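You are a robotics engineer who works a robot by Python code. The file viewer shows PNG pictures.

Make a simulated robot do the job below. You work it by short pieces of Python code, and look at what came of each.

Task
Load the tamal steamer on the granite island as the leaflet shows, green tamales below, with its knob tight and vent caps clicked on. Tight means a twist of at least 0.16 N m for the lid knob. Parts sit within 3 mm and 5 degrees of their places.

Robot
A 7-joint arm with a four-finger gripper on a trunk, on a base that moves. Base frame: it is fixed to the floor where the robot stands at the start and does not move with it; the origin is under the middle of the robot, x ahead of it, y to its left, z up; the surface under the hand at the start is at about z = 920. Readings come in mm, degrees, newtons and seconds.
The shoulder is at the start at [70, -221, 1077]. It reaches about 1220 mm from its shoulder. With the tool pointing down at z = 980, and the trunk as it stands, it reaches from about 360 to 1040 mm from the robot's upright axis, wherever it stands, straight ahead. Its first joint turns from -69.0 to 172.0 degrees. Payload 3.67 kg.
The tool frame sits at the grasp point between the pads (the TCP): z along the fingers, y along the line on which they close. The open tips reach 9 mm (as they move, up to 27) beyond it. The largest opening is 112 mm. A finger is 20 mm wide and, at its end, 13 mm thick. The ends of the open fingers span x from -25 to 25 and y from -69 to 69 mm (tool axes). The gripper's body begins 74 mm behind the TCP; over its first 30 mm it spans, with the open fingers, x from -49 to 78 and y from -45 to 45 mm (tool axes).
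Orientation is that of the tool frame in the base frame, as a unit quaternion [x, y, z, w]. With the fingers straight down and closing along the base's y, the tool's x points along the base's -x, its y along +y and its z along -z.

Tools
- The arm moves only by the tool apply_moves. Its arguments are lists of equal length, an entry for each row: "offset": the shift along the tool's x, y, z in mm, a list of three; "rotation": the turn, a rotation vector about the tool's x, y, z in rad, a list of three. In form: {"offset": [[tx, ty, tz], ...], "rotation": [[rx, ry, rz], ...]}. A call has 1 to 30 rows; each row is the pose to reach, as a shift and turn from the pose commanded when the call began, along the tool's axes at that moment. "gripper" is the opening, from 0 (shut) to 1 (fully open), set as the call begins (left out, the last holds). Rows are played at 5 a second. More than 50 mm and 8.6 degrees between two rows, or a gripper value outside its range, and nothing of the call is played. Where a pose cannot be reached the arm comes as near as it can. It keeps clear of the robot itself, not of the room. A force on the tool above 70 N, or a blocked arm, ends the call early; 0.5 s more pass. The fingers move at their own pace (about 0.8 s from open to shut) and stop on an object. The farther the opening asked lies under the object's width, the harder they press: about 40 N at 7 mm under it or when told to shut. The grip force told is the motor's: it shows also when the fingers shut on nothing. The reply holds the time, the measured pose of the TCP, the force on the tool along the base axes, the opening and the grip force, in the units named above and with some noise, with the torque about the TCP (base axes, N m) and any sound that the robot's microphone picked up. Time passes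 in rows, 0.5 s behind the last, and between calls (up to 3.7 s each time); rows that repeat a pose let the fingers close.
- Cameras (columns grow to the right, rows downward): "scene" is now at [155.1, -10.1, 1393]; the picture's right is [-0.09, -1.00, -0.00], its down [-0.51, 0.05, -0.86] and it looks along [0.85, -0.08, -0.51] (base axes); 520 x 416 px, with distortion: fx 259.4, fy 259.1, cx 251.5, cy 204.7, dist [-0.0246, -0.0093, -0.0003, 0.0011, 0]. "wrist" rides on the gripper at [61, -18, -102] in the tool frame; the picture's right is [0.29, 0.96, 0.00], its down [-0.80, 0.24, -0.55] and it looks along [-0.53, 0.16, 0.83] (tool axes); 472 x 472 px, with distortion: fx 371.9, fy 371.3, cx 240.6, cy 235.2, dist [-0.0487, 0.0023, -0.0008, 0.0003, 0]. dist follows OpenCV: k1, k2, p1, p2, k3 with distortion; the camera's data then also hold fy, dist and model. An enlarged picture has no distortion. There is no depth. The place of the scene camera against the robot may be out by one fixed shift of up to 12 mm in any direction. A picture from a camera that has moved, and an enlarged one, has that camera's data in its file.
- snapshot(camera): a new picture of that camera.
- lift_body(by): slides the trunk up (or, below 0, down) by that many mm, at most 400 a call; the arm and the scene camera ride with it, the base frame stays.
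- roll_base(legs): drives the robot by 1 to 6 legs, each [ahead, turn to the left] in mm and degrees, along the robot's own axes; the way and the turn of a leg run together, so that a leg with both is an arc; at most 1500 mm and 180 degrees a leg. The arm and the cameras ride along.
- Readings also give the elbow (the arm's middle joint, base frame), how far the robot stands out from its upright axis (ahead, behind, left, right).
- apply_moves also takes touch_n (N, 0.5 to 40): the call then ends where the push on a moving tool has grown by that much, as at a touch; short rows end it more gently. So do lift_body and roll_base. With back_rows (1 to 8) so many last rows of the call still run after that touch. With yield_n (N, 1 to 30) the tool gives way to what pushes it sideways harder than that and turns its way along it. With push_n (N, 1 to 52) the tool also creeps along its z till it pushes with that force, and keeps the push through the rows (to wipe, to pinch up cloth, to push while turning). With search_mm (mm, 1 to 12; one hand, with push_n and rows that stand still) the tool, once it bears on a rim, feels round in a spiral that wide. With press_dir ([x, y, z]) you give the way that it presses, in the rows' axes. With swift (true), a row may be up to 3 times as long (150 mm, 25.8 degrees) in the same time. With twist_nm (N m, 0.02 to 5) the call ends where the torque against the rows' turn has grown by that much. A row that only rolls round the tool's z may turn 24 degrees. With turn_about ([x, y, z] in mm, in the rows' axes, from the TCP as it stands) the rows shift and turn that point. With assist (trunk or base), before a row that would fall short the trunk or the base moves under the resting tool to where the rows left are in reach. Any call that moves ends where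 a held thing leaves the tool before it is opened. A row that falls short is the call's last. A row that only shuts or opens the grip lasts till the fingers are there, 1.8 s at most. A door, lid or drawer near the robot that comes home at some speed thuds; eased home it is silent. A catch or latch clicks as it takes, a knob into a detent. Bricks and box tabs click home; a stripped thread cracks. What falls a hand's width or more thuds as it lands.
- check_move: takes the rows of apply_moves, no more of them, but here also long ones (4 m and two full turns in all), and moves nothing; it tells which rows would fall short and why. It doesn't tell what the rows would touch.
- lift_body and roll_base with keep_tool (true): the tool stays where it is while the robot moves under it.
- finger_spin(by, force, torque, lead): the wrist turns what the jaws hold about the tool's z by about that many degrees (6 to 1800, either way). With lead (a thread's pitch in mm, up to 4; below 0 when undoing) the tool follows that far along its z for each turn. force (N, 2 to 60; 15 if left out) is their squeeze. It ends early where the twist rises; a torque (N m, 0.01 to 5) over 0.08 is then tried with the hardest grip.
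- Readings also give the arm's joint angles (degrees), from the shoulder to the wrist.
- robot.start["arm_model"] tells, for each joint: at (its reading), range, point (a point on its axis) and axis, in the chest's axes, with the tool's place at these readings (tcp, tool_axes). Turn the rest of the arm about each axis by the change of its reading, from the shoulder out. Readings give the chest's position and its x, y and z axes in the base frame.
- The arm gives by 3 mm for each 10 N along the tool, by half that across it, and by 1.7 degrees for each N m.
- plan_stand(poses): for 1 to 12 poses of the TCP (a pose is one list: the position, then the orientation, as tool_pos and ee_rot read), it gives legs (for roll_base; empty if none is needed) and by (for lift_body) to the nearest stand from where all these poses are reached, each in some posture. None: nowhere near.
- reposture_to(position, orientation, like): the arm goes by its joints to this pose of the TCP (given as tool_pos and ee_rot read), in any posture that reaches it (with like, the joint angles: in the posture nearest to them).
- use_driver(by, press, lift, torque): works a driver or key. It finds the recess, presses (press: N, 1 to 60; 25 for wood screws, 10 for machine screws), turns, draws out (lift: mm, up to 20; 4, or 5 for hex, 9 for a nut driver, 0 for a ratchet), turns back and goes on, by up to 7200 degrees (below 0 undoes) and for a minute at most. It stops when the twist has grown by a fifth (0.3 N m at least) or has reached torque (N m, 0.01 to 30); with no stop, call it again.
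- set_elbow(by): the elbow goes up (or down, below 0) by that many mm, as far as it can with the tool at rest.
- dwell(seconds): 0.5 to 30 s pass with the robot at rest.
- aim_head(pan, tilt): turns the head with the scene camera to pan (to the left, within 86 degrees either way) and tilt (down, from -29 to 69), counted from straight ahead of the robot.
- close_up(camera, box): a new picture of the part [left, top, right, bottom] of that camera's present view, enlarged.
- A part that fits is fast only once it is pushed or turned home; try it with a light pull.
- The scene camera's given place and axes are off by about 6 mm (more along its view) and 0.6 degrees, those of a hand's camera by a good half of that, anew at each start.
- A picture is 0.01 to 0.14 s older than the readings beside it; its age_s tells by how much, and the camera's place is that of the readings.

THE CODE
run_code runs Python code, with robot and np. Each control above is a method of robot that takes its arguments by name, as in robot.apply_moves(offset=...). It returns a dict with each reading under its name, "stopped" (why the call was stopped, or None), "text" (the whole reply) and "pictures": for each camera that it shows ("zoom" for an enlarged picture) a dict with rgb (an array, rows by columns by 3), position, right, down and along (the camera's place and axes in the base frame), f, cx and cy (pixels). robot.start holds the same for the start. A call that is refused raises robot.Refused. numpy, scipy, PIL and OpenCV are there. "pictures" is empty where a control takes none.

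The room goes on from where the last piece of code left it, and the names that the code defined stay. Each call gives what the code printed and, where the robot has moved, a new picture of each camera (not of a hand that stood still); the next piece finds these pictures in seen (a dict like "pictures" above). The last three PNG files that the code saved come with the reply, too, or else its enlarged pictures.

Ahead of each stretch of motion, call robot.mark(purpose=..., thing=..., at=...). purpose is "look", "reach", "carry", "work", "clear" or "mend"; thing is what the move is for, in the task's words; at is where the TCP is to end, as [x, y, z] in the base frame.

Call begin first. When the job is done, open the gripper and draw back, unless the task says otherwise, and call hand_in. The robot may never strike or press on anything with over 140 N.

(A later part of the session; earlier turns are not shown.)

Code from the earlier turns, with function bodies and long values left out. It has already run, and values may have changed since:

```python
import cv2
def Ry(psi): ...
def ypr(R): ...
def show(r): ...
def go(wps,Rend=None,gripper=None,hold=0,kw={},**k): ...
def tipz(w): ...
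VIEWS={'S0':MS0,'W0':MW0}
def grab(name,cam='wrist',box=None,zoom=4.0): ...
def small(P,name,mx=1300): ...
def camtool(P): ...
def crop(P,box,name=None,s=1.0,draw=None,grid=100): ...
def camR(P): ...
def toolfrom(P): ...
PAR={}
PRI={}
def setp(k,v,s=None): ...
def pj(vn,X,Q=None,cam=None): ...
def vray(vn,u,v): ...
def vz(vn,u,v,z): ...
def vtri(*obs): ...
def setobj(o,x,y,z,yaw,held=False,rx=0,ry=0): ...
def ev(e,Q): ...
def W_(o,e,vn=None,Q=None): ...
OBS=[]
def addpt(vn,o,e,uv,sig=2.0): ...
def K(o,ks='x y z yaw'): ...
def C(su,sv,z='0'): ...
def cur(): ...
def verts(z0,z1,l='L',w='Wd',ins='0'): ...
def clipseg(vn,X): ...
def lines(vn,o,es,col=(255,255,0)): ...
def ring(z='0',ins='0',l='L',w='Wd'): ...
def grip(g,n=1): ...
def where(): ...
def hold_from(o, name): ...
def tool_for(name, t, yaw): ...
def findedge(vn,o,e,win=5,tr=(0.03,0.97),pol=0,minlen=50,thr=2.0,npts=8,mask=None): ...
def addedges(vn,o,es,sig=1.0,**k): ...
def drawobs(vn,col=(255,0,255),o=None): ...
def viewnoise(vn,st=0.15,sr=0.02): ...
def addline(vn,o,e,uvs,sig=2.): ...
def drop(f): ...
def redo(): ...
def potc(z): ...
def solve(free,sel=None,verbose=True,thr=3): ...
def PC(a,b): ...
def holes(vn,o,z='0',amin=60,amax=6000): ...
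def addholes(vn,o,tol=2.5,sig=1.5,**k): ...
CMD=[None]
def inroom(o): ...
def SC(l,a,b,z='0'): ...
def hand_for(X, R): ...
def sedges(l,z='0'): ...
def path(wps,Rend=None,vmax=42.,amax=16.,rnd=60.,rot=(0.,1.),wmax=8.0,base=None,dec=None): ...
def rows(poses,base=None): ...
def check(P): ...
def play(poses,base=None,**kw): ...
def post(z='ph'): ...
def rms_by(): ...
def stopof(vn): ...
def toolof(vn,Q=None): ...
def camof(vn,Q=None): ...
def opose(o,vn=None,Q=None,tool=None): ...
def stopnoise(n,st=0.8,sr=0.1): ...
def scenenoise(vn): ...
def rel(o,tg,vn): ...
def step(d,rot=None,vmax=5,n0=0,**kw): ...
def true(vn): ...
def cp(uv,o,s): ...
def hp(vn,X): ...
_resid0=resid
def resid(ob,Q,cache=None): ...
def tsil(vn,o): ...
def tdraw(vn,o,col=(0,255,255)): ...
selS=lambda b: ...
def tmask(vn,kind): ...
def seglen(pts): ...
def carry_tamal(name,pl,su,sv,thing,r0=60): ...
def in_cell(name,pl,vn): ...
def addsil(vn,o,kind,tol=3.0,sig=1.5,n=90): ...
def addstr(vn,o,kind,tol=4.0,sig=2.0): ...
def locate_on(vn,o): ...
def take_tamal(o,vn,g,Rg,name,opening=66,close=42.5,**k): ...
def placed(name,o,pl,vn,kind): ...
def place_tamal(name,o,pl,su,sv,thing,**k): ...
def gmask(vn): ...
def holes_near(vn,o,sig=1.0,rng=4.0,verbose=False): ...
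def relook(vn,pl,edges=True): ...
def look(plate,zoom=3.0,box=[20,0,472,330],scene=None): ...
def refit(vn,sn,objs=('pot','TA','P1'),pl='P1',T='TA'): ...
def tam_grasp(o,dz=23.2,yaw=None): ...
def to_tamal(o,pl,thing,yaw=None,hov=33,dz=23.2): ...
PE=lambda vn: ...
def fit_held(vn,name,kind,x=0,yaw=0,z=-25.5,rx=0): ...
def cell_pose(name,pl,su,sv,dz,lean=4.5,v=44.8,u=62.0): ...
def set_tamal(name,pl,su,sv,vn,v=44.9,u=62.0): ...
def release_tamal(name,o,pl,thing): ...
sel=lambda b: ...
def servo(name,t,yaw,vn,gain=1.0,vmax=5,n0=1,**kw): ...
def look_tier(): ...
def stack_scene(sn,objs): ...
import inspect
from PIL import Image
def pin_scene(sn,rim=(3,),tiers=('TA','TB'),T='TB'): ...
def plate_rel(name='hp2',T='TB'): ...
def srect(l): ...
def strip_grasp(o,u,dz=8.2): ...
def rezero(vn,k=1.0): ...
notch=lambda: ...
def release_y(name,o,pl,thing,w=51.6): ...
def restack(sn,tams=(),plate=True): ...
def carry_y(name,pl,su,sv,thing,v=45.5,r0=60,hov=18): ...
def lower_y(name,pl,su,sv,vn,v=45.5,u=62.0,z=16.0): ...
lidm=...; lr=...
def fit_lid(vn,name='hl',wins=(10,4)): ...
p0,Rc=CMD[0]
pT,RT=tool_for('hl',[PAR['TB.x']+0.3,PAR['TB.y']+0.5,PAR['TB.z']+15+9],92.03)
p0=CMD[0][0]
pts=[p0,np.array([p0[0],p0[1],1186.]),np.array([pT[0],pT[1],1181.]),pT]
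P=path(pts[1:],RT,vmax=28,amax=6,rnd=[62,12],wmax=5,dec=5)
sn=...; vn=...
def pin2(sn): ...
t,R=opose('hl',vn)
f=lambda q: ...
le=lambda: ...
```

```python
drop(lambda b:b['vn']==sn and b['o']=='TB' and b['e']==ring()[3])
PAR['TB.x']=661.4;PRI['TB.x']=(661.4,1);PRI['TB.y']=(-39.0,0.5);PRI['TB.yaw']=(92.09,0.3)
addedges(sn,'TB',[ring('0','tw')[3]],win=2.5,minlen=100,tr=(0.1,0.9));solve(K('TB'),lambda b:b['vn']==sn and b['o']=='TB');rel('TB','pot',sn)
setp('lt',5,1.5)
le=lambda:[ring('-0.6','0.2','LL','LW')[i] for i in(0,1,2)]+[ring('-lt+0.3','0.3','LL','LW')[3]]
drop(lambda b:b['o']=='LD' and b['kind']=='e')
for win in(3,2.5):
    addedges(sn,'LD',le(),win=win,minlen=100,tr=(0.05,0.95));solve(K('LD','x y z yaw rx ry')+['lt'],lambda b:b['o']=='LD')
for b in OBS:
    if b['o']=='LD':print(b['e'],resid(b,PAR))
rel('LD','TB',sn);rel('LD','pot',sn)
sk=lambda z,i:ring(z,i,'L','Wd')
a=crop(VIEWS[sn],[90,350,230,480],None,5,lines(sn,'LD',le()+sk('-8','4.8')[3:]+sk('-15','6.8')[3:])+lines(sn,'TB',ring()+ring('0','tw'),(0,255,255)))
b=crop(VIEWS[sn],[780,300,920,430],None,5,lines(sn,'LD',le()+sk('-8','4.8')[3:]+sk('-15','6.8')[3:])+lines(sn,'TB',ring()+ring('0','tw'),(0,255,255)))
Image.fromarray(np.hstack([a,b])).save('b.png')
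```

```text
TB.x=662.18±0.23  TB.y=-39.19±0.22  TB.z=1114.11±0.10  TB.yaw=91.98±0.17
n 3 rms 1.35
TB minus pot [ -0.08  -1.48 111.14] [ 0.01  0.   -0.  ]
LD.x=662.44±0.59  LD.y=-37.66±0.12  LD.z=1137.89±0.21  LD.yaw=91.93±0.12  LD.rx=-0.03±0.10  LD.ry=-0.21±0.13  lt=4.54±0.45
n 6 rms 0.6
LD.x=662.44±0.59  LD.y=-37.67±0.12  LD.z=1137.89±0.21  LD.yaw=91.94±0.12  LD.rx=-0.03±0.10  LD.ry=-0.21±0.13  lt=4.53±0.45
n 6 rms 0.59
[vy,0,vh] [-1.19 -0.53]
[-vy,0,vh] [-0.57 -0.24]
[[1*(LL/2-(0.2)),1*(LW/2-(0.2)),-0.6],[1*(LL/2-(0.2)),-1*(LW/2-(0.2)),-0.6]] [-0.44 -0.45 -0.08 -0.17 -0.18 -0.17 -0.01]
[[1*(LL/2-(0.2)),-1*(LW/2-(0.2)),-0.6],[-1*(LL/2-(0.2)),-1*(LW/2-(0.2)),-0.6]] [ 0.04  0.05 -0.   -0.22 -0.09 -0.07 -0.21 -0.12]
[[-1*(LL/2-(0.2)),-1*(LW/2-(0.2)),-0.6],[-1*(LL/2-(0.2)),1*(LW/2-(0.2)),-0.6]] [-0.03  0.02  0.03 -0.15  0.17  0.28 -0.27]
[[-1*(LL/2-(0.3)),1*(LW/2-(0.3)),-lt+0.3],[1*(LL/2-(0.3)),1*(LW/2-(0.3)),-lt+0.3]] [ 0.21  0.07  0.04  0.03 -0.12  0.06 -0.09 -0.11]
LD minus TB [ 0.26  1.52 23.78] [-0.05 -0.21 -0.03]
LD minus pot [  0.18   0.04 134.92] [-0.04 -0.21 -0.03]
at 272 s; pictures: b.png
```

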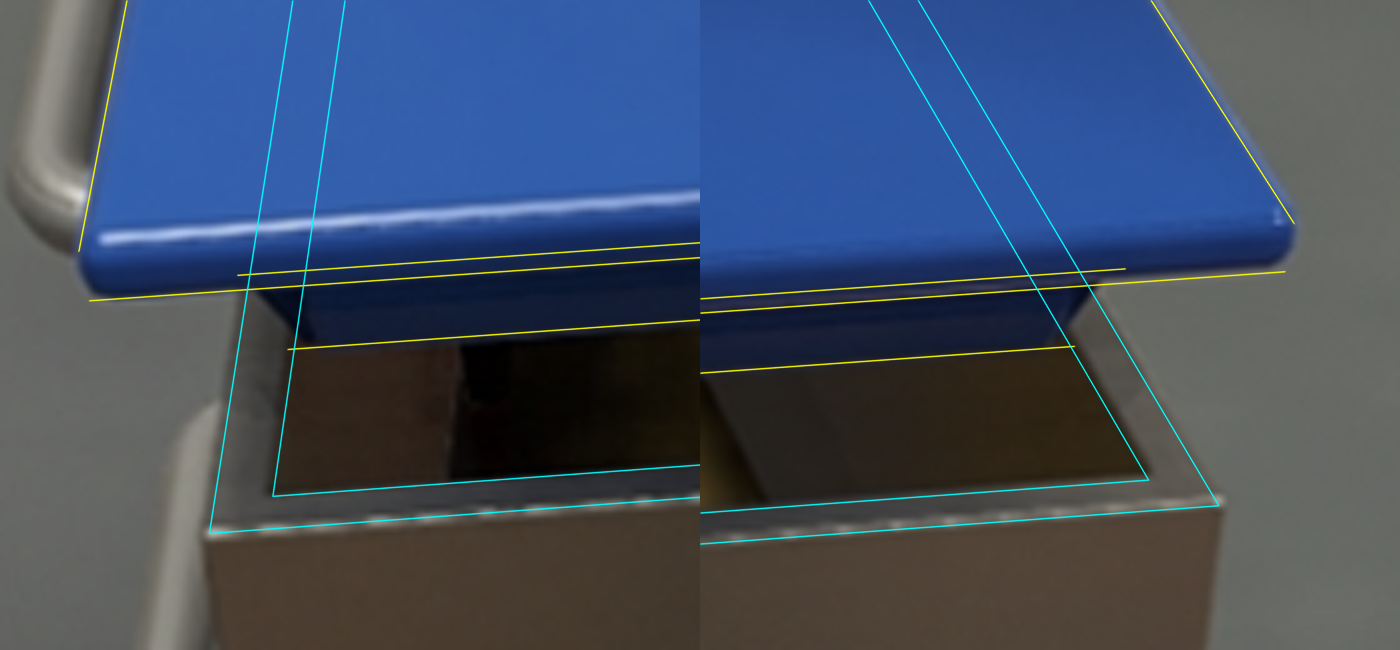

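```python
def lid_scene(vn,sn,seed=True):
    pin2(sn)
    if seed:
        t,R=opose('hl',vn);setobj('LD',*(t+LOFF[0]),np.degrees(np.arctan2(R[1,0],R[0,0])))
    for k,s in dict(x=1.2,y=2,z=1.0,yaw=0.5,rx=0.4,ry=0.4).items():PRI['LD.'+k]=(PAR['LD.'+k],s)
    drop(lambda b:b['o']=='LD' and b['vn']==sn)
    for win in(6,2.5):
        addedges(sn,'LD',le()[:3],win=win,minlen=100,tr=(0.05,0.95))
        if win<3:addedges(sn,'LD',le()[3:],win=win,minlen=100,tr=(0.05,0.95))
        solve(K('LD','x y z yaw rx ry'),lambda b:b['o']=='LD' and b['vn']==sn,verbose=win<3)
    rel('LD','TB',sn);rel('LD','pot',sn)
PAR['TB.x']=661.8
LOFF=[opose('LD')[0]-opose('hl',vn)[0]];print(LOFF)
step([-0.4,-0.9,-22.5],rot=[0.05,0.1,0],n0=1,vmax=3.5,touch_n=5)
vn=look(None,zoom=3,box=[0,0,472,400],scene=[165,150,335,300]);sn='S'+vn[1:];fit_lid(vn)
lid_scene(vn,sn)
crop(VIEWS[sn],[60,80,960,750],'b.png',1.5,drawobs(sn))
```

```text
[array([-1.11,  1.9 ,  1.08])]
t 274.5 pos [ 662.7  -55.9 1148.4] yaw/ty/tx [-88.22  -0.08  -0.08] F [0.6, -0.9, -2.4] T [0.04, -0.04, 0.02] w 5.6 gf 38.4 stopped stopped in row 7: the force on the tool changed by as much as was asked; the commanded pose now lies on the row's line, as far along as the tool got
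    joint angles: [143.6, 26.9, 53.8, 103.0, -45.4, -77.4, 143.6] | joints allow a turn about the tool's z of: [80.0, -330.0] | chest position: [0.4, -0.0, 1078.6] | stopped in row 7: the force on the tool changed by as much as was asked; the commanded pose now lies on the row's line, as far along as the tool got
    at [ 661.95  -53.66 1148.61] [-88.13  -0.04   0.01]  off aim [1.03 0.08 3.95]  meas-cmd [1.03 0.08 0.  ] [ 0.13 -0.18  0.21]
hl.x=-14.37±0.95  hl.y=0.81±0.29  hl.z=-28.65±0.45  hl.yaw=180.48±0.30  hl.rx=0.16±0.23  hl.ry=0.14±0.33
n 2 rms 0.21

n 4 rms 0.79
scene [-0.33, -0.03, -1.45, -0.03, -0.01, 0.01]
LD.x=662.30±0.42  LD.y=-38.36±0.13  LD.z=1119.79±0.22  LD.yaw=92.11±0.12  LD.rx=-0.00±0.11  LD.ry=-0.09±0.07
n 4 rms 0.41
LD minus TB [0.5  0.82 5.68] [ 0.13 -0.09 -0.  ]
LD minus pot [  0.04  -0.65 116.82] [ 0.14 -0.09 -0.  ]
b.png origin 60 80 scale 1.5 (1005, 1350, 3)
at 275 s; pictures: scene, wrist, b.png
```

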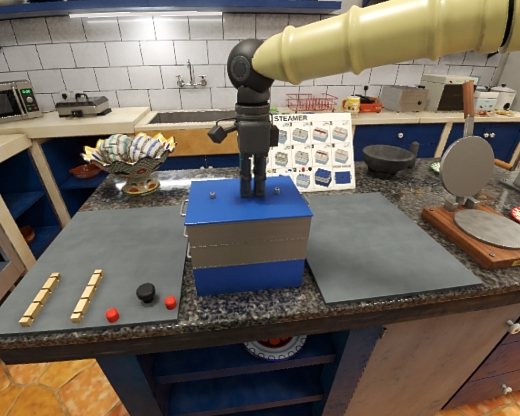

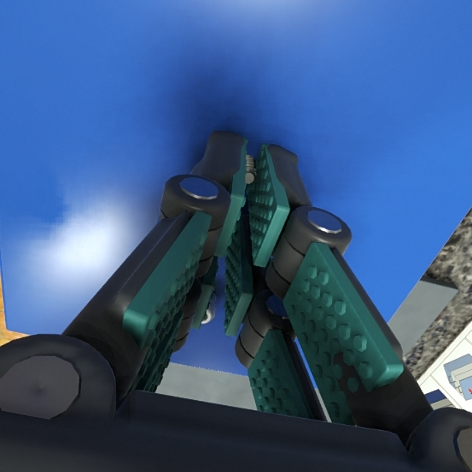

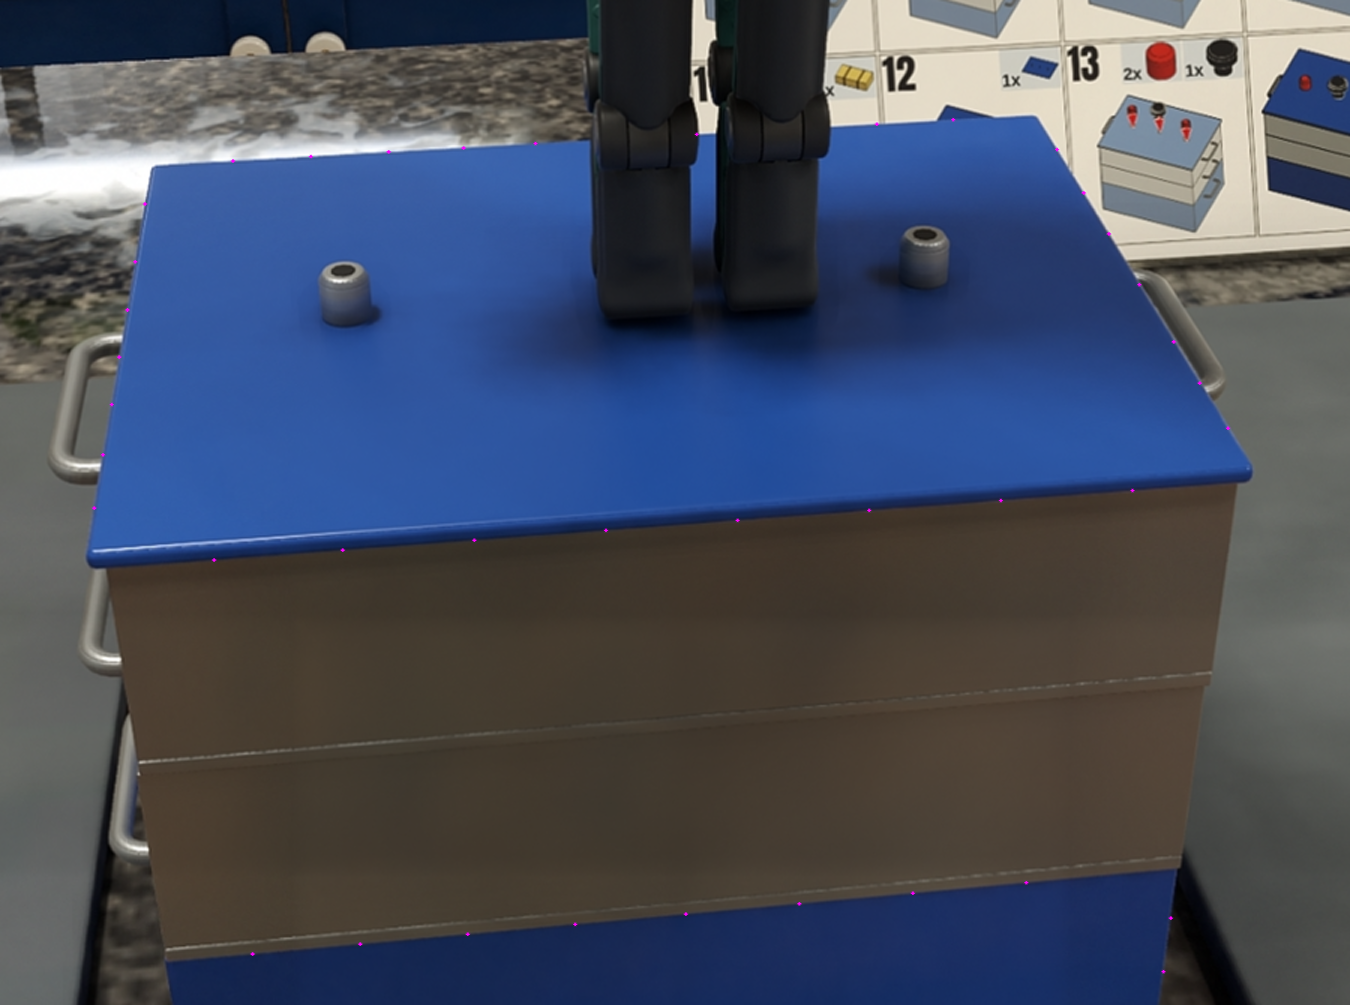

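```python
robot.mark(purpose='clear',thing='lid',at=(CMD[0][0]+[0,0,35]).tolist());grip(40/112)
vn=look(None,zoom=3,box=[0,0,472,400],scene=[95,150,335,330]);sn='S'+vn[1:]
lid_scene(vn,sn,seed=False)
crop(VIEWS[vn],[0,0,2000,2000],'a.png',0.7,lines(vn,'LD',lidm()))
crop(VIEWS[sn],[0,0,2000,2000],'b.png',0.9)
```

```text
t 275.3 pos [ 662.1  -54.7 1149.2] yaw/ty/tx [-88.22  -0.08  -0.08] F [0.3, 0.4, 1.3] T [0.0, 0.02, 0.03] w 39.8 gf 0.1 stopped None
    mean force: [0.32, -0.25, 0.1] | joint angles: [143.6, 26.9, 53.8, 103.0, -45.3, -77.4, 143.6] | joints allow a turn about the tool's z of: [80.0, -330.0] | chest position: [0.2, -0.6, 1078.5]

n 4 rms 0.81
scene [-0.23, -0.06, -1.47, -0.03, -0.01, 0.01]
LD.x=661.41±0.42  LD.y=-38.16±0.13  LD.z=1119.48±0.22  LD.yaw=92.08±0.12  LD.rx=-0.02±0.11  LD.ry=-0.12±0.07
n 4 rms 0.24
LD minus TB [-0.39  1.03  5.37] [ 0.09 -0.12 -0.02]
LD minus pot [ -0.84  -0.45 116.5 ] [ 0.11 -0.12 -0.02]
a.png origin 0 0 scale 0.7 (876, 1032, 3)
b.png origin 0 0 scale 0.9 (997, 1318, 3)
at 275 s; pictures: scene, wrist, a.png, b.png
```

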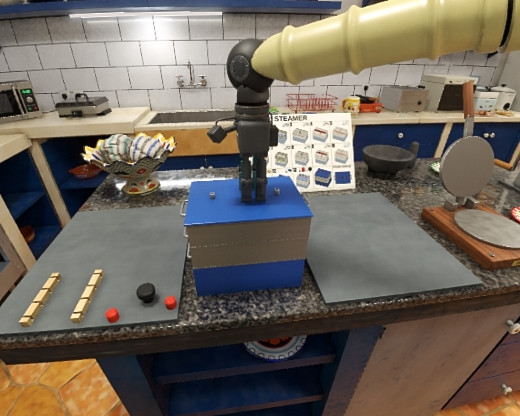

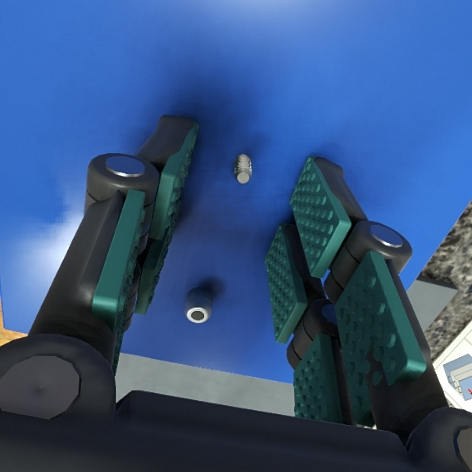

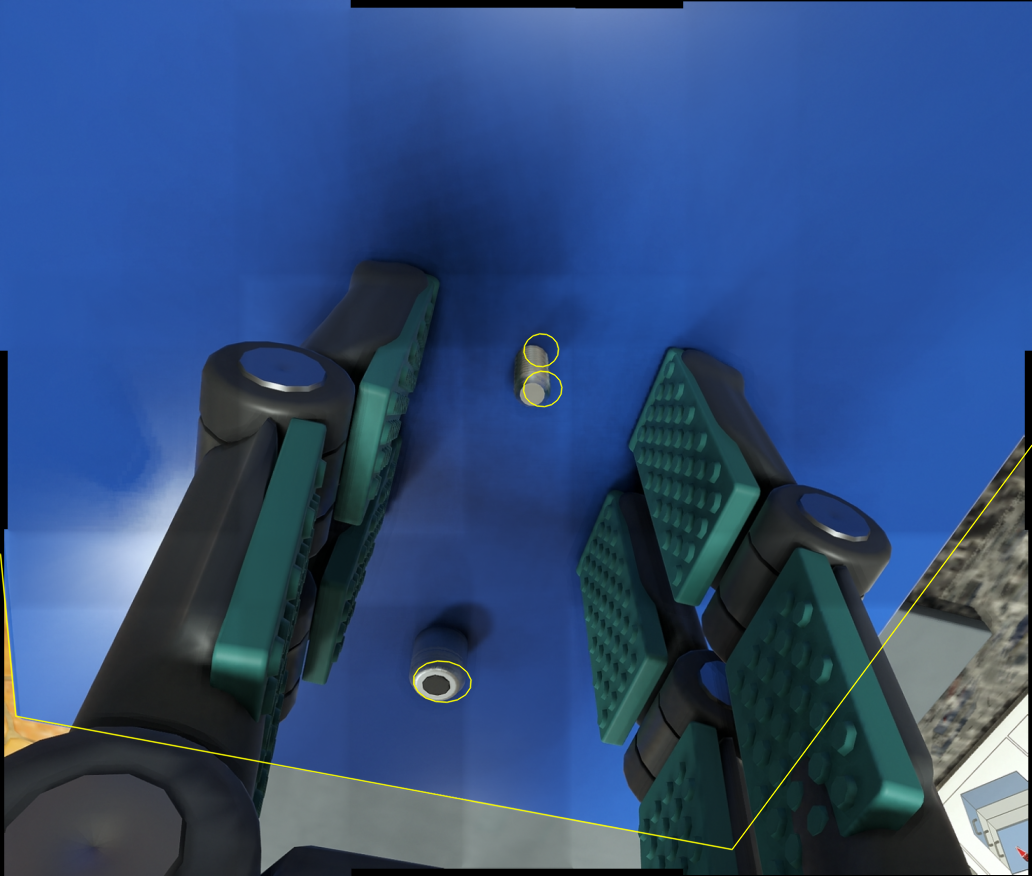

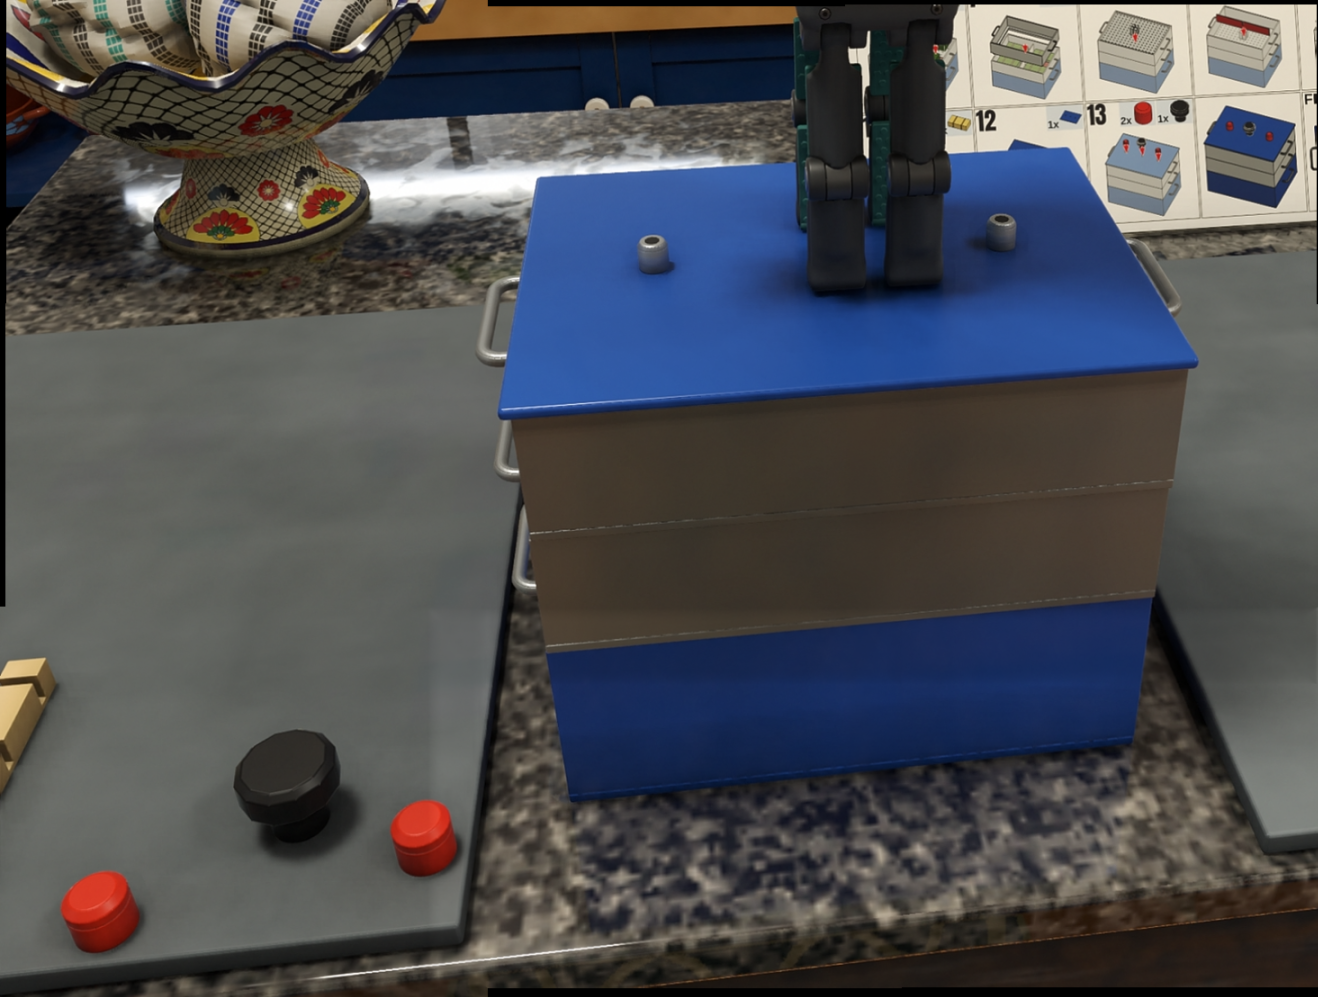

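```python
print(sn,vn)
a=crop(VIEWS[sn],[240,790,540,1000],None,3);b=crop(VIEWS[sn],[40,900,190,1110],None,3)
Image.fromarray(np.hstack([b[:min(len(a),len(b))],a[:min(len(a),len(b))]])).save('a.png')
a=crop(VIEWS['W61'],[480,980,820,1250],None,2.5);b=crop(VIEWS['W56'],[0,740,240,1010],None,2.5)
Image.fromarray(np.hstack([b[:min(len(a),len(b))],a[:min(len(a),len(b))]])).save('b.png')
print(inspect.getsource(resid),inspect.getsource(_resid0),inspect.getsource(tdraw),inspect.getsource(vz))
```

```text
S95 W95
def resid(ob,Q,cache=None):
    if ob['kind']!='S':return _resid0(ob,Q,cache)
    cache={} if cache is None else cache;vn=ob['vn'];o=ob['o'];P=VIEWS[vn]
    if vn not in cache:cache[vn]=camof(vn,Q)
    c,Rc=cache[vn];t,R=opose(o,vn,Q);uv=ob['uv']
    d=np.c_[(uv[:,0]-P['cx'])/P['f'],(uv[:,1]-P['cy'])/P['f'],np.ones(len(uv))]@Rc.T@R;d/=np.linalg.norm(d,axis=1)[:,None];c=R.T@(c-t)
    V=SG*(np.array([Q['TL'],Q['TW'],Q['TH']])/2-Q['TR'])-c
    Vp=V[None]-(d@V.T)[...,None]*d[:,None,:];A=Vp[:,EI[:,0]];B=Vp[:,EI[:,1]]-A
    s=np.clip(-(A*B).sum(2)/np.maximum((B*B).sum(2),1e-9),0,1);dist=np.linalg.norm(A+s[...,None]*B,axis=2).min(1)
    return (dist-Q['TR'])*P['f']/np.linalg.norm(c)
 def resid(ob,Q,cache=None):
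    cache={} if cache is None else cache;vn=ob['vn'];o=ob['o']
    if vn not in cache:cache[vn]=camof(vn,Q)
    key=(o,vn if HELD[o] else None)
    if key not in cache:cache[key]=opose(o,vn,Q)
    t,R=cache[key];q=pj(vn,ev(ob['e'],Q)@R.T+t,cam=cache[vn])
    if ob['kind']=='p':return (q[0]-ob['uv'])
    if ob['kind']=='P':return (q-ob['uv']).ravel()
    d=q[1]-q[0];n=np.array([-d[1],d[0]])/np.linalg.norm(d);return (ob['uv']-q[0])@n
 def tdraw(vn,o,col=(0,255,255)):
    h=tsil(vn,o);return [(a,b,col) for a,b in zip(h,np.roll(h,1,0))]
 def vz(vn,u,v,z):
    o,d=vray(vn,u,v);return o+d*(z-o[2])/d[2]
at 275 s; pictures: a.png, b.png
```

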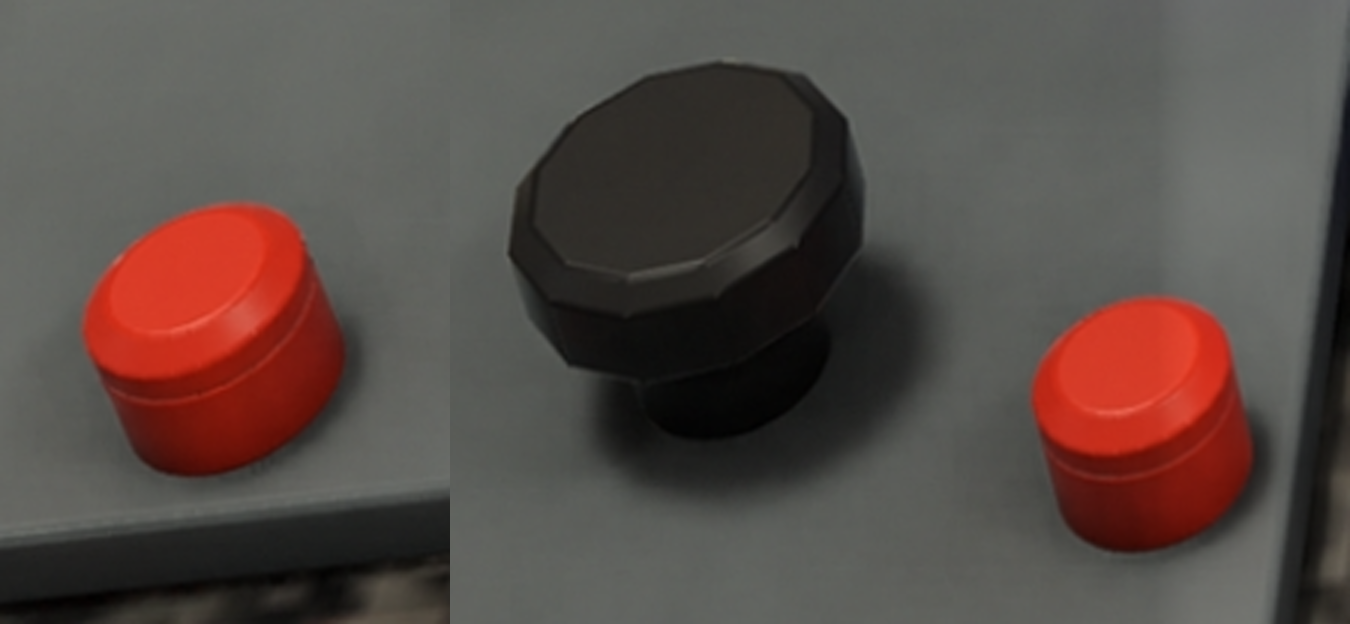

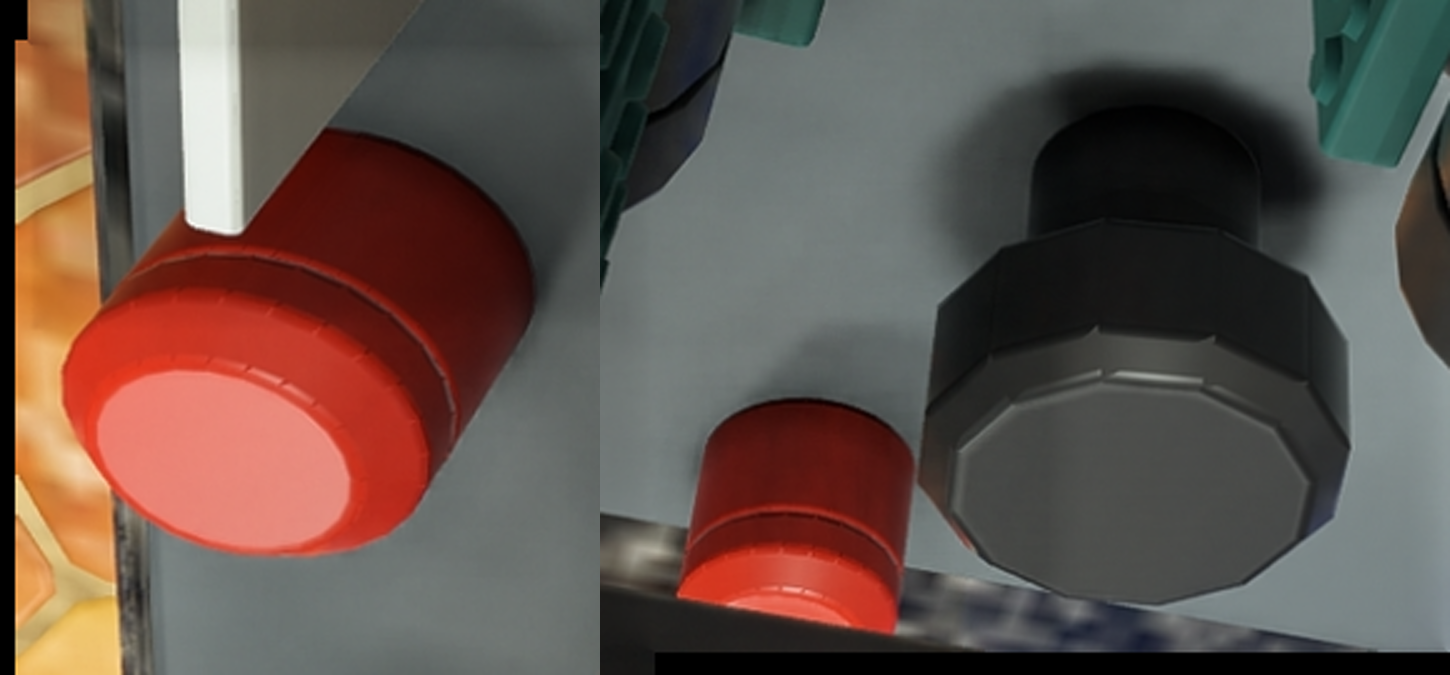

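```python
AN=np.arange(96)*2*np.pi/96
def hpts(e,Q):
    rz=np.array(ev(e,Q))[:,:2];return np.concatenate([np.c_[r*np.cos(AN),r*np.sin(AN),z+0*AN] for r,z in rz])
_resid1=resid if '_resid1' not in globals() else _resid1
def resid(ob,Q,cache=None):
    if ob['kind']!='H':return _resid1(ob,Q,cache)
    cache={} if cache is None else cache;vn=ob['vn']
    if vn not in cache:cache[vn]=camof(vn,Q)
    t,R=opose(ob['o'],vn,Q);q=pj(vn,hpts(ob['e'],Q)@R.T+t,cam=cache[vn])
    return (q@ob['n'].T).max(0)-(ob['uv']*ob['n']).sum(1)
def hsil(vn,o,e):
    t,R=opose(o,vn);return cv2.convexHull(pj(vn,hpts(e,PAR)@R.T+t).astype(np.float32))[:,0].astype(float)
def hdraw(vn,o,e,col=(0,255,255)):
    h=hsil(vn,o,e);return [(a,b,col) for a,b in zip(h,np.roll(h,1,0))]
def redness(im):
    im=im+4;return (im[...,0]-np.maximum(im[...,1],im[...,2]))/im[...,0]
def addhull(vn,o,e,tol=3.0,sig=1.5,n=60,keep=None,score=redness,lev=0.25):
    drop(lambda b:b['vn']==vn and b['o']==o and b['kind']=='H' and b['e']==e);P=VIEWS[vn]
    if 'fl' not in P:P['fl']=cv2.GaussianBlur(P['rgb'].astype(np.float32),(0,0),0.8)
    h=hsil(vn,o,e);h=np.r_[h,h[:1]];S=np.r_[0,np.cumsum(np.linalg.norm(np.diff(h,axis=0),axis=1))]
    f=lambda s:np.c_[np.interp(s%S[-1],S,h[:,0]),np.interp(s%S[-1],S,h[:,1])]
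    s=np.linspace(0,S[-1],n,endpoint=False);q=f(s);tg=f(s+2)-f(s-2);tg/=np.linalg.norm(tg,axis=1)[:,None];nr=np.c_[tg[:,1],-tg[:,0]]
    if ((q-q.mean(0))*nr).sum()<0:nr=-nr
    pm=P['f']/np.linalg.norm(opose(o,vn)[0]-camof(vn)[0]);w=tol*pm;k=np.arange(-w-4,w+4,0.5);U=[];N=[];H,Wi=P['rgb'].shape[:2]
    for a,b,t in zip(q,nr,tg):
        pts=(a+k[:,None]*b).astype(np.float32)
        if pts.min()<12 or pts[:,0].max()>Wi-12 or pts[:,1].max()>H-12:continue
        pr=sum(cv2.remap(P['fl'],(pts[None,:,0]+j*t[0]).astype(np.float32),(pts[None,:,1]+j*t[1]).astype(np.float32),cv2.INTER_LINEAR)[0] for j in(-1,0,1))/3
        sc=score(pr);g=np.r_[0,0,np.linalg.norm(pr[4:]-pr[:-4],axis=1),0,0]
        c=[i for i in range(7,len(k)-8) if g[i]>=g[i-1] and g[i]>g[i+1] and g[i]>5 and sc[i-6]>lev and sc[i+7]<lev]
        if not c:continue
        i=max(c,key=lambda i:g[i]);u=a+k[i]*b
        if keep is None or keep(u,pr[min(i+8,len(k)-1)]):U.append(u);N.append(b)
    if len(U)>4:OBS.append(dict(vn=vn,o=o,kind='H',e=e,uv=np.array(U),n=np.array(N),sig=sig))
    return len(U)
CAP='[[cr-0.3,0,0],[cr,0.3,0],[cr,ch-cc,0],[cr-cd,ch,0]]'
setp('cr',11.5,2);setp('ch',20,3);setp('cc',3,0.5);setp('cd',3,0.5)
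for o,uv in(('c1',cp((1128-450,355),(240,790),3)),('c2',cp((187,277),(40,900),3))):
    X=vz(sn,*uv,951);setobj(o,X[0],X[1],930.9,0);print(o,X)
for it in range(3):
    for o in('c1','c2'):addhull(sn,o,CAP,tol=[4,2,1][it],sig=1)
    solve(K('c1','x y')+K('c2','x y')+['cr','ch'],lambda b:b['o'] in('c1','c2'),verbose=it==2,thr=99)
for o,uv in(('c1',cp((1128-450,355),(240,790),3)),('c2',cp((187,277),(40,900),3))):addpt(sn,o,'[0,0,ch]',uv,0.7)
solve(K('c1','x y')+K('c2','x y')+['cr','ch','cc','cd'],lambda b:b['o'] in('c1','c2'),thr=99)
# knob: corners of the twelve-sided head
X=vz(sn,*cp((673-450,170),(240,790),3),963);setobj('kn',X[0],X[1],930.9,0);print(X)
for k,v in dict(kR=20,kr=16.5,kH=32,kh1=29,kh0=19,ks=11).items():setp(k,v,4)
def kv(r,z,i):return f'[{r}*np.cos({i*np.pi/6}),{r}*np.sin({i*np.pi/6}),{z}]'
dr=lambda v:[(pj(v,W_('kn',kv(r,z,i),v).reshape(1,3))[0],c) for r,z,c in(('kr','kH',(255,255,0)),('kR','kh1',(0,255,255)),('kR','kh0',(255,0,255))) for i in range(12)]
a=crop(VIEWS[sn],[240,790,540,1000],None,3,hdraw(sn,'c1',CAP)+dr(sn));b=crop(VIEWS[sn],[40,900,190,1110],None,3,hdraw(sn,'c2',CAP))
Image.fromarray(np.hstack([b[:min(len(a),len(b))],a[:min(len(a),len(b))]])).save('a.png')
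a=crop(VIEWS['W61'],[480,980,820,1250],None,2.5,hdraw('W61','c1',CAP)+dr('W61'));b=crop(VIEWS['W56'],[0,740,240,1010],None,2.5,hdraw('W56','c2',CAP))
Image.fromarray(np.hstack([b[:min(len(a),len(b))],a[:min(len(a),len(b))]])).save('b.png')
```

```text
c1 [538.53 130.03 951.  ]
c2 [515.75 242.16 951.  ]
c1.x=538.17±0.11  c1.y=130.08±0.07  c2.x=516.43±0.10  c2.y=242.46±0.08  cr=10.90±0.05  ch=20.24±0.18
n 2 rms 0.77
c1.x=538.20±0.11  c1.y=130.08±0.07  c2.x=516.41±0.10  c2.y=242.46±0.08  cr=10.90±0.05  ch=19.99±0.29  cc=2.77±0.27  cd=3.00±0.50
n 4 rms 1.04
[559.96 183.82 963.  ]
at 275 s; pictures: a.png, b.png
```

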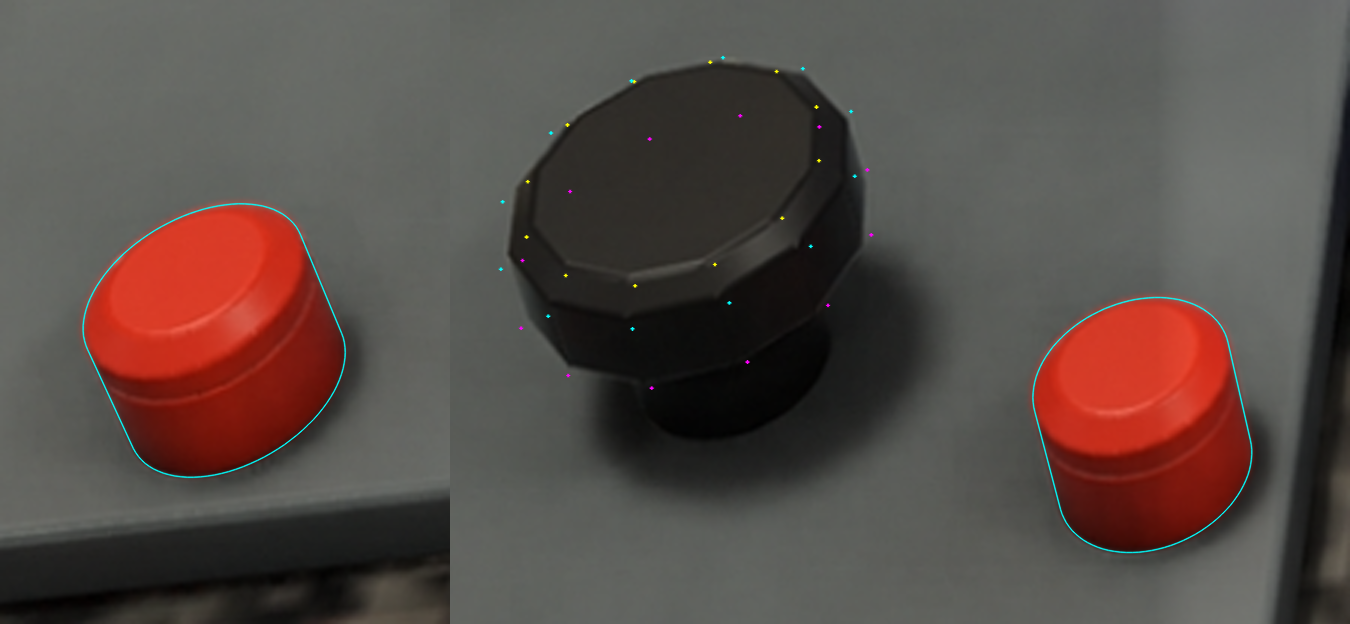

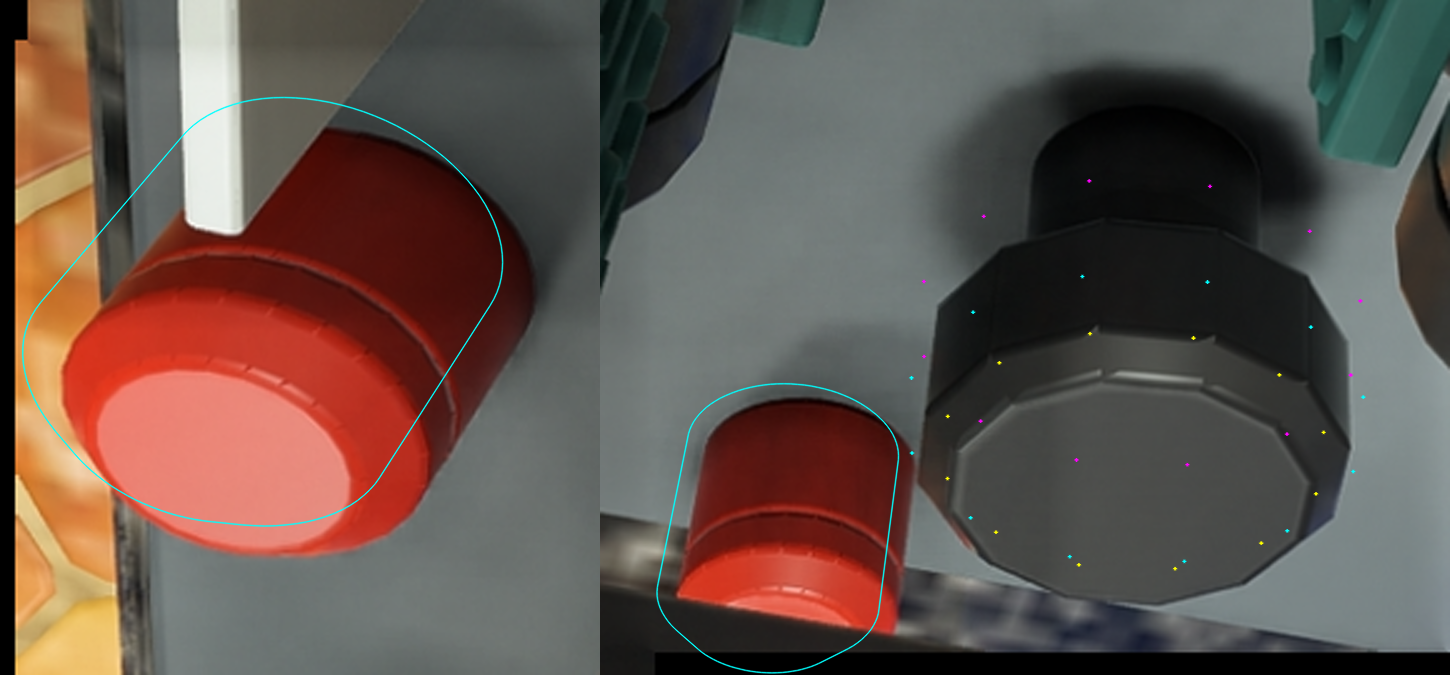

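```python
PT={sn:dict(f=lambda q:cp((q[0]-450,q[1]),(240,790),3),pts={('kR','kh1'):[(718,293),(626,316),(548,301),(510,254),(517,188),(800,245),(846,117),(803,73),(725,61),(643,77)],('kR','kh0'):[(568,364),(643,384),(735,364),(815,312),(862,243),(864,180)],('kr','kH'):[(812,105),(812,160),(777,215),(706,262),(632,277),(570,265),(533,228)]}),
'W61':dict(f=lambda q:cp((q[0]-600,q[1]),(480,980),2.5),pts={('kR','kh1'):[(1097,328),(1214,338),(1308,381),(1350,447),(1334,517),(991,357),(928,412),(919,482)],('kR','kh0'):[(1106,218),(1220,229),(1307,275),(1347,340),(1001,249),(940,301)],('kr','kH'):[(1102,378),(1203,384),(1279,420),(1310,480),(1297,538),(1244,582),(1163,602),(1063,594),(985,555),(953,503),(960,447),(1012,402)]})}
k61=[f'T61.d{i}' for i in range(3)]
for k in k61:PRI[k]=(0,2)
addhull('W61','c1',CAP,tol=4,sig=3)
solve(k61,lambda b:b['o']=='c1' and b['vn']=='W61',verbose=False);addhull('W61','c1',CAP,tol=1.5,sig=3)
PAR.update(kR=19,kr=16)
for it in range(3):
    drop(lambda b:b['o']=='kn')
    for v,D_ in PT.items():
        for (r,z),L_ in D_['pts'].items():
            Mq=np.array([pj(v,W_('kn',kv(r,z,i),v).reshape(1,3))[0] for i in range(12)])
            for q in L_:
                u=np.array(D_['f'](q));addpt(v,'kn',kv(r,z,int(np.argmin(np.linalg.norm(Mq-u,axis=1)))),u,1 if v==sn else 1.5)
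    solve(K('kn','x y yaw')+['kR','kr','kH','kh1','kh0']+k61,lambda b:b['o']=='kn' or(b['o']=='c1' and b['vn']=='W61'),verbose=it==2,thr=4)
print([round(PAR[k],2) for k in k61])
STEM='[[ks,0,0],[ks,kh0,0]]';PAR['ks']=10.2
a=crop(VIEWS[sn],[240,790,540,1000],None,3,hdraw(sn,'kn',STEM)+dr(sn))
b=crop(VIEWS['W61'],[480,980,820,1250],None,2.3,hdraw('W61','c1',CAP)+dr('W61')+hdraw('W61','kn',STEM))
Image.fromarray(np.hstack([b[:min(len(a),len(b))],a[:min(len(a),len(b)),:620]])).save('a.png')
```

```text
kn.x=558.63±0.15  kn.y=182.87±0.10  kn.yaw=-3.55±0.21  kR=18.86±0.08  kr=15.72±0.11  kH=33.91±0.18  kh1=31.25±0.18  kh0=20.18±0.21
n 50 rms 1.17
[-2.15, 1.84, 0.25]
at 275 s; pictures: a.png
```

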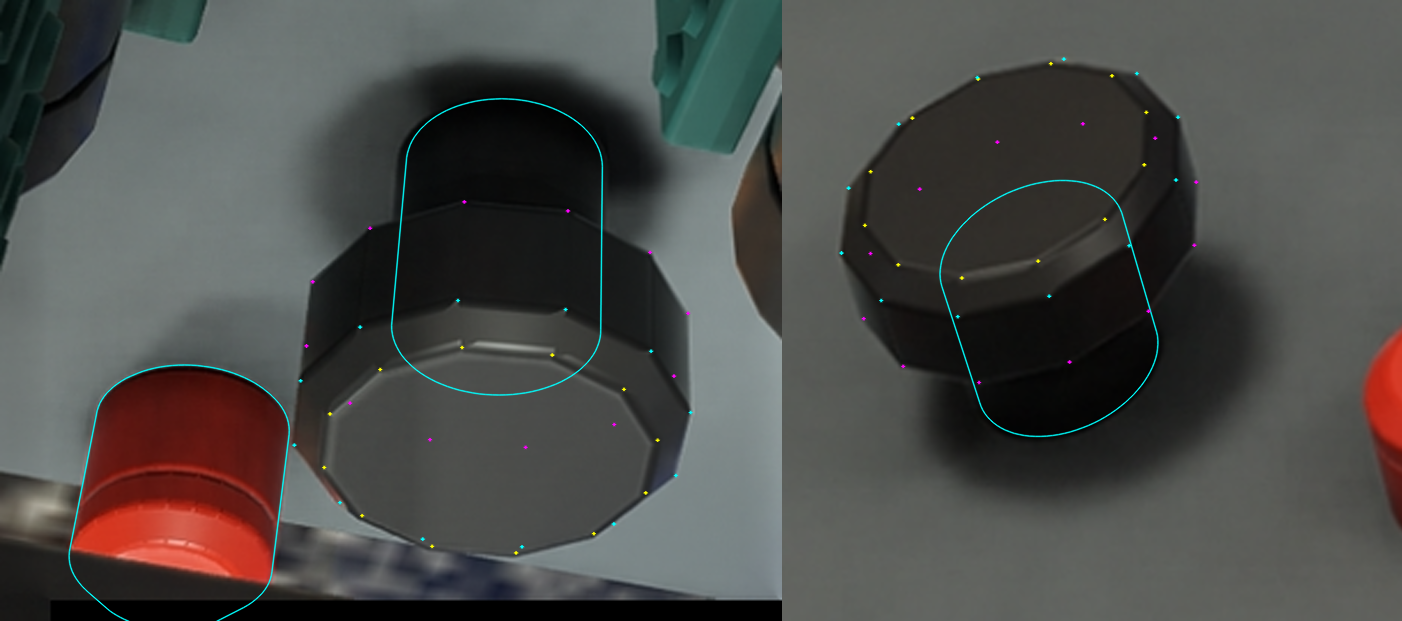

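```python
LD0={k:PAR[k] for k in K('LD','x y z yaw rx ry')};PAR['LD.rx']=PAR['LD.ry']=0.
# the hand's true place, from the stud and nub it sees now
f=lambda q:cp(q,(0,0),0.7);drop(lambda b:b['vn']==vn and b['o']=='LD')
addpt(vn,'LD','[0,0,sth]',f((532,394)),1.5);addpt(vn,'LD','[-vy,0,vh]',f((436,684)),1.5)
ks=[f'{stopof(vn)}.d{i}' for i in range(6)]
for k in ks[:3]:PRI[k]=(0,1.5)
solve(ks,lambda b:b['vn']==vn and b['o']=='LD',verbose=False);addedges(vn,'LD',lr(),win=6,minlen=100,thr=4,mask=gmask(vn),npts=5,sig=1.5)
solve(ks,lambda b:b['vn']==vn and b['o']=='LD');true(vn);rezero(vn,0.6)
Rg=Ry(PAR['kn.yaw']);g=hand_for([PAR['kn.x'],PAR['kn.y'],930.9+16+26.6],Rg);print(g)
p0=CMD[0][0];h=g+[0,0,32]
pts=[p0,np.array([p0[0],p0[1],1186.]),np.array([h[0],h[1],1178.]),h];S=seglen(pts)
P=path(pts[1:],Rg,vmax=40,amax=10,rnd=[18,58],rot=(25/S[-1],0.9),wmax=8.4,dec=9)
for p,R in P:print(p,ypr(R)[0])
if check(P+[(g,Rg)]):
    robot.mark(purpose='reach',thing='lid knob',at=g.tolist());play(P,gripper=47/112)
    vn=look(None,zoom=3,box=[0,0,472,400],scene=[95,225,215,330]);sn='S'+vn[1:]
    crop(VIEWS[vn],[0,0,2000,2000],'a.png',0.85,dr(vn)+hdraw(vn,'c1',CAP)+hdraw(vn,'c2',CAP))
    crop(VIEWS[sn],[0,0,2000,2000],'b.png',1.3)
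```

```text
n 4 rms 0.63
true [ 662.35  -52.41 1148.52] [-88.11  -0.03  -0.07] true-cmd [ 1.42  1.34 -0.09] [ 0.16 -0.17  0.14]
[558.09 182.02 973.5 ]
[ 661.78  -52.94 1152.26] -88.26251936706132
[ 661.78  -52.94 1163.38] -88.26251936706132
[ 660.12  -49.19 1180.95] -86.84307090407926
[ 650.12  -26.53 1185.1 ] -82.47969531171823
[ 638.16    0.58 1184.18] -76.52072367468939
[ 626.2    27.69 1183.25] -69.72287308270904
[ 614.23   54.8  1182.33] -62.292954586811724
[ 602.27   81.91 1181.41] -54.437778768226586
[ 590.31  109.02 1180.49] -46.36415645462472
[ 578.35  136.11 1179.24] -38.27889933873979
[ 567.07  161.68 1170.24] -30.388820245752473
[ 559.82  178.09 1147.32] -22.90073296716348
[ 558.09  182.02 1118.15] -16.021451781289862
[ 558.09  182.02 1088.51] -9.957790903483101
[ 558.09  182.02 1058.86] -4.91656409710586
[ 558.09  182.02 1035.52] -3.553087995024451
[ 558.09  182.02 1018.84] -3.553087995024451
[ 558.09  182.02 1008.84] -3.553087995024451
[ 558.09  182.02 1005.5 ] -3.553087995024451
20 rows: every row is in reach
t 279.3 pos [ 558.2  178.4 1004.5] yaw/ty/tx [-3.44 -0.23 -0.01] F [-0.3, -0.5, 0.2] T [0.01, -0.04, 0.02] w 46.7 gf 0.1 stopped None
    joint angles: [125.3, 9.9, 71.3, 108.0, -58.9, -70.4, 90.2] | joints allow a turn about the tool's z of: [120.0, -270.0] | chest position: [0.3, -0.6, 1079.0]
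    at [ 558.29  179.59 1002.8 ] [-3.46 -0.28  0.  ]  off aim [ 0.2  -2.43 -2.7 ]  meas-cmd [ 0.2  -2.43 -2.7 ] [ 0.09 -0.28  0.  ]
a.png origin 0 0 scale 0.85 (1063, 1253, 3)
b.png origin 0 0 scale 1.3 (848, 962, 3)
at 279 s; pictures: scene, wrist, a.png, b.png
```

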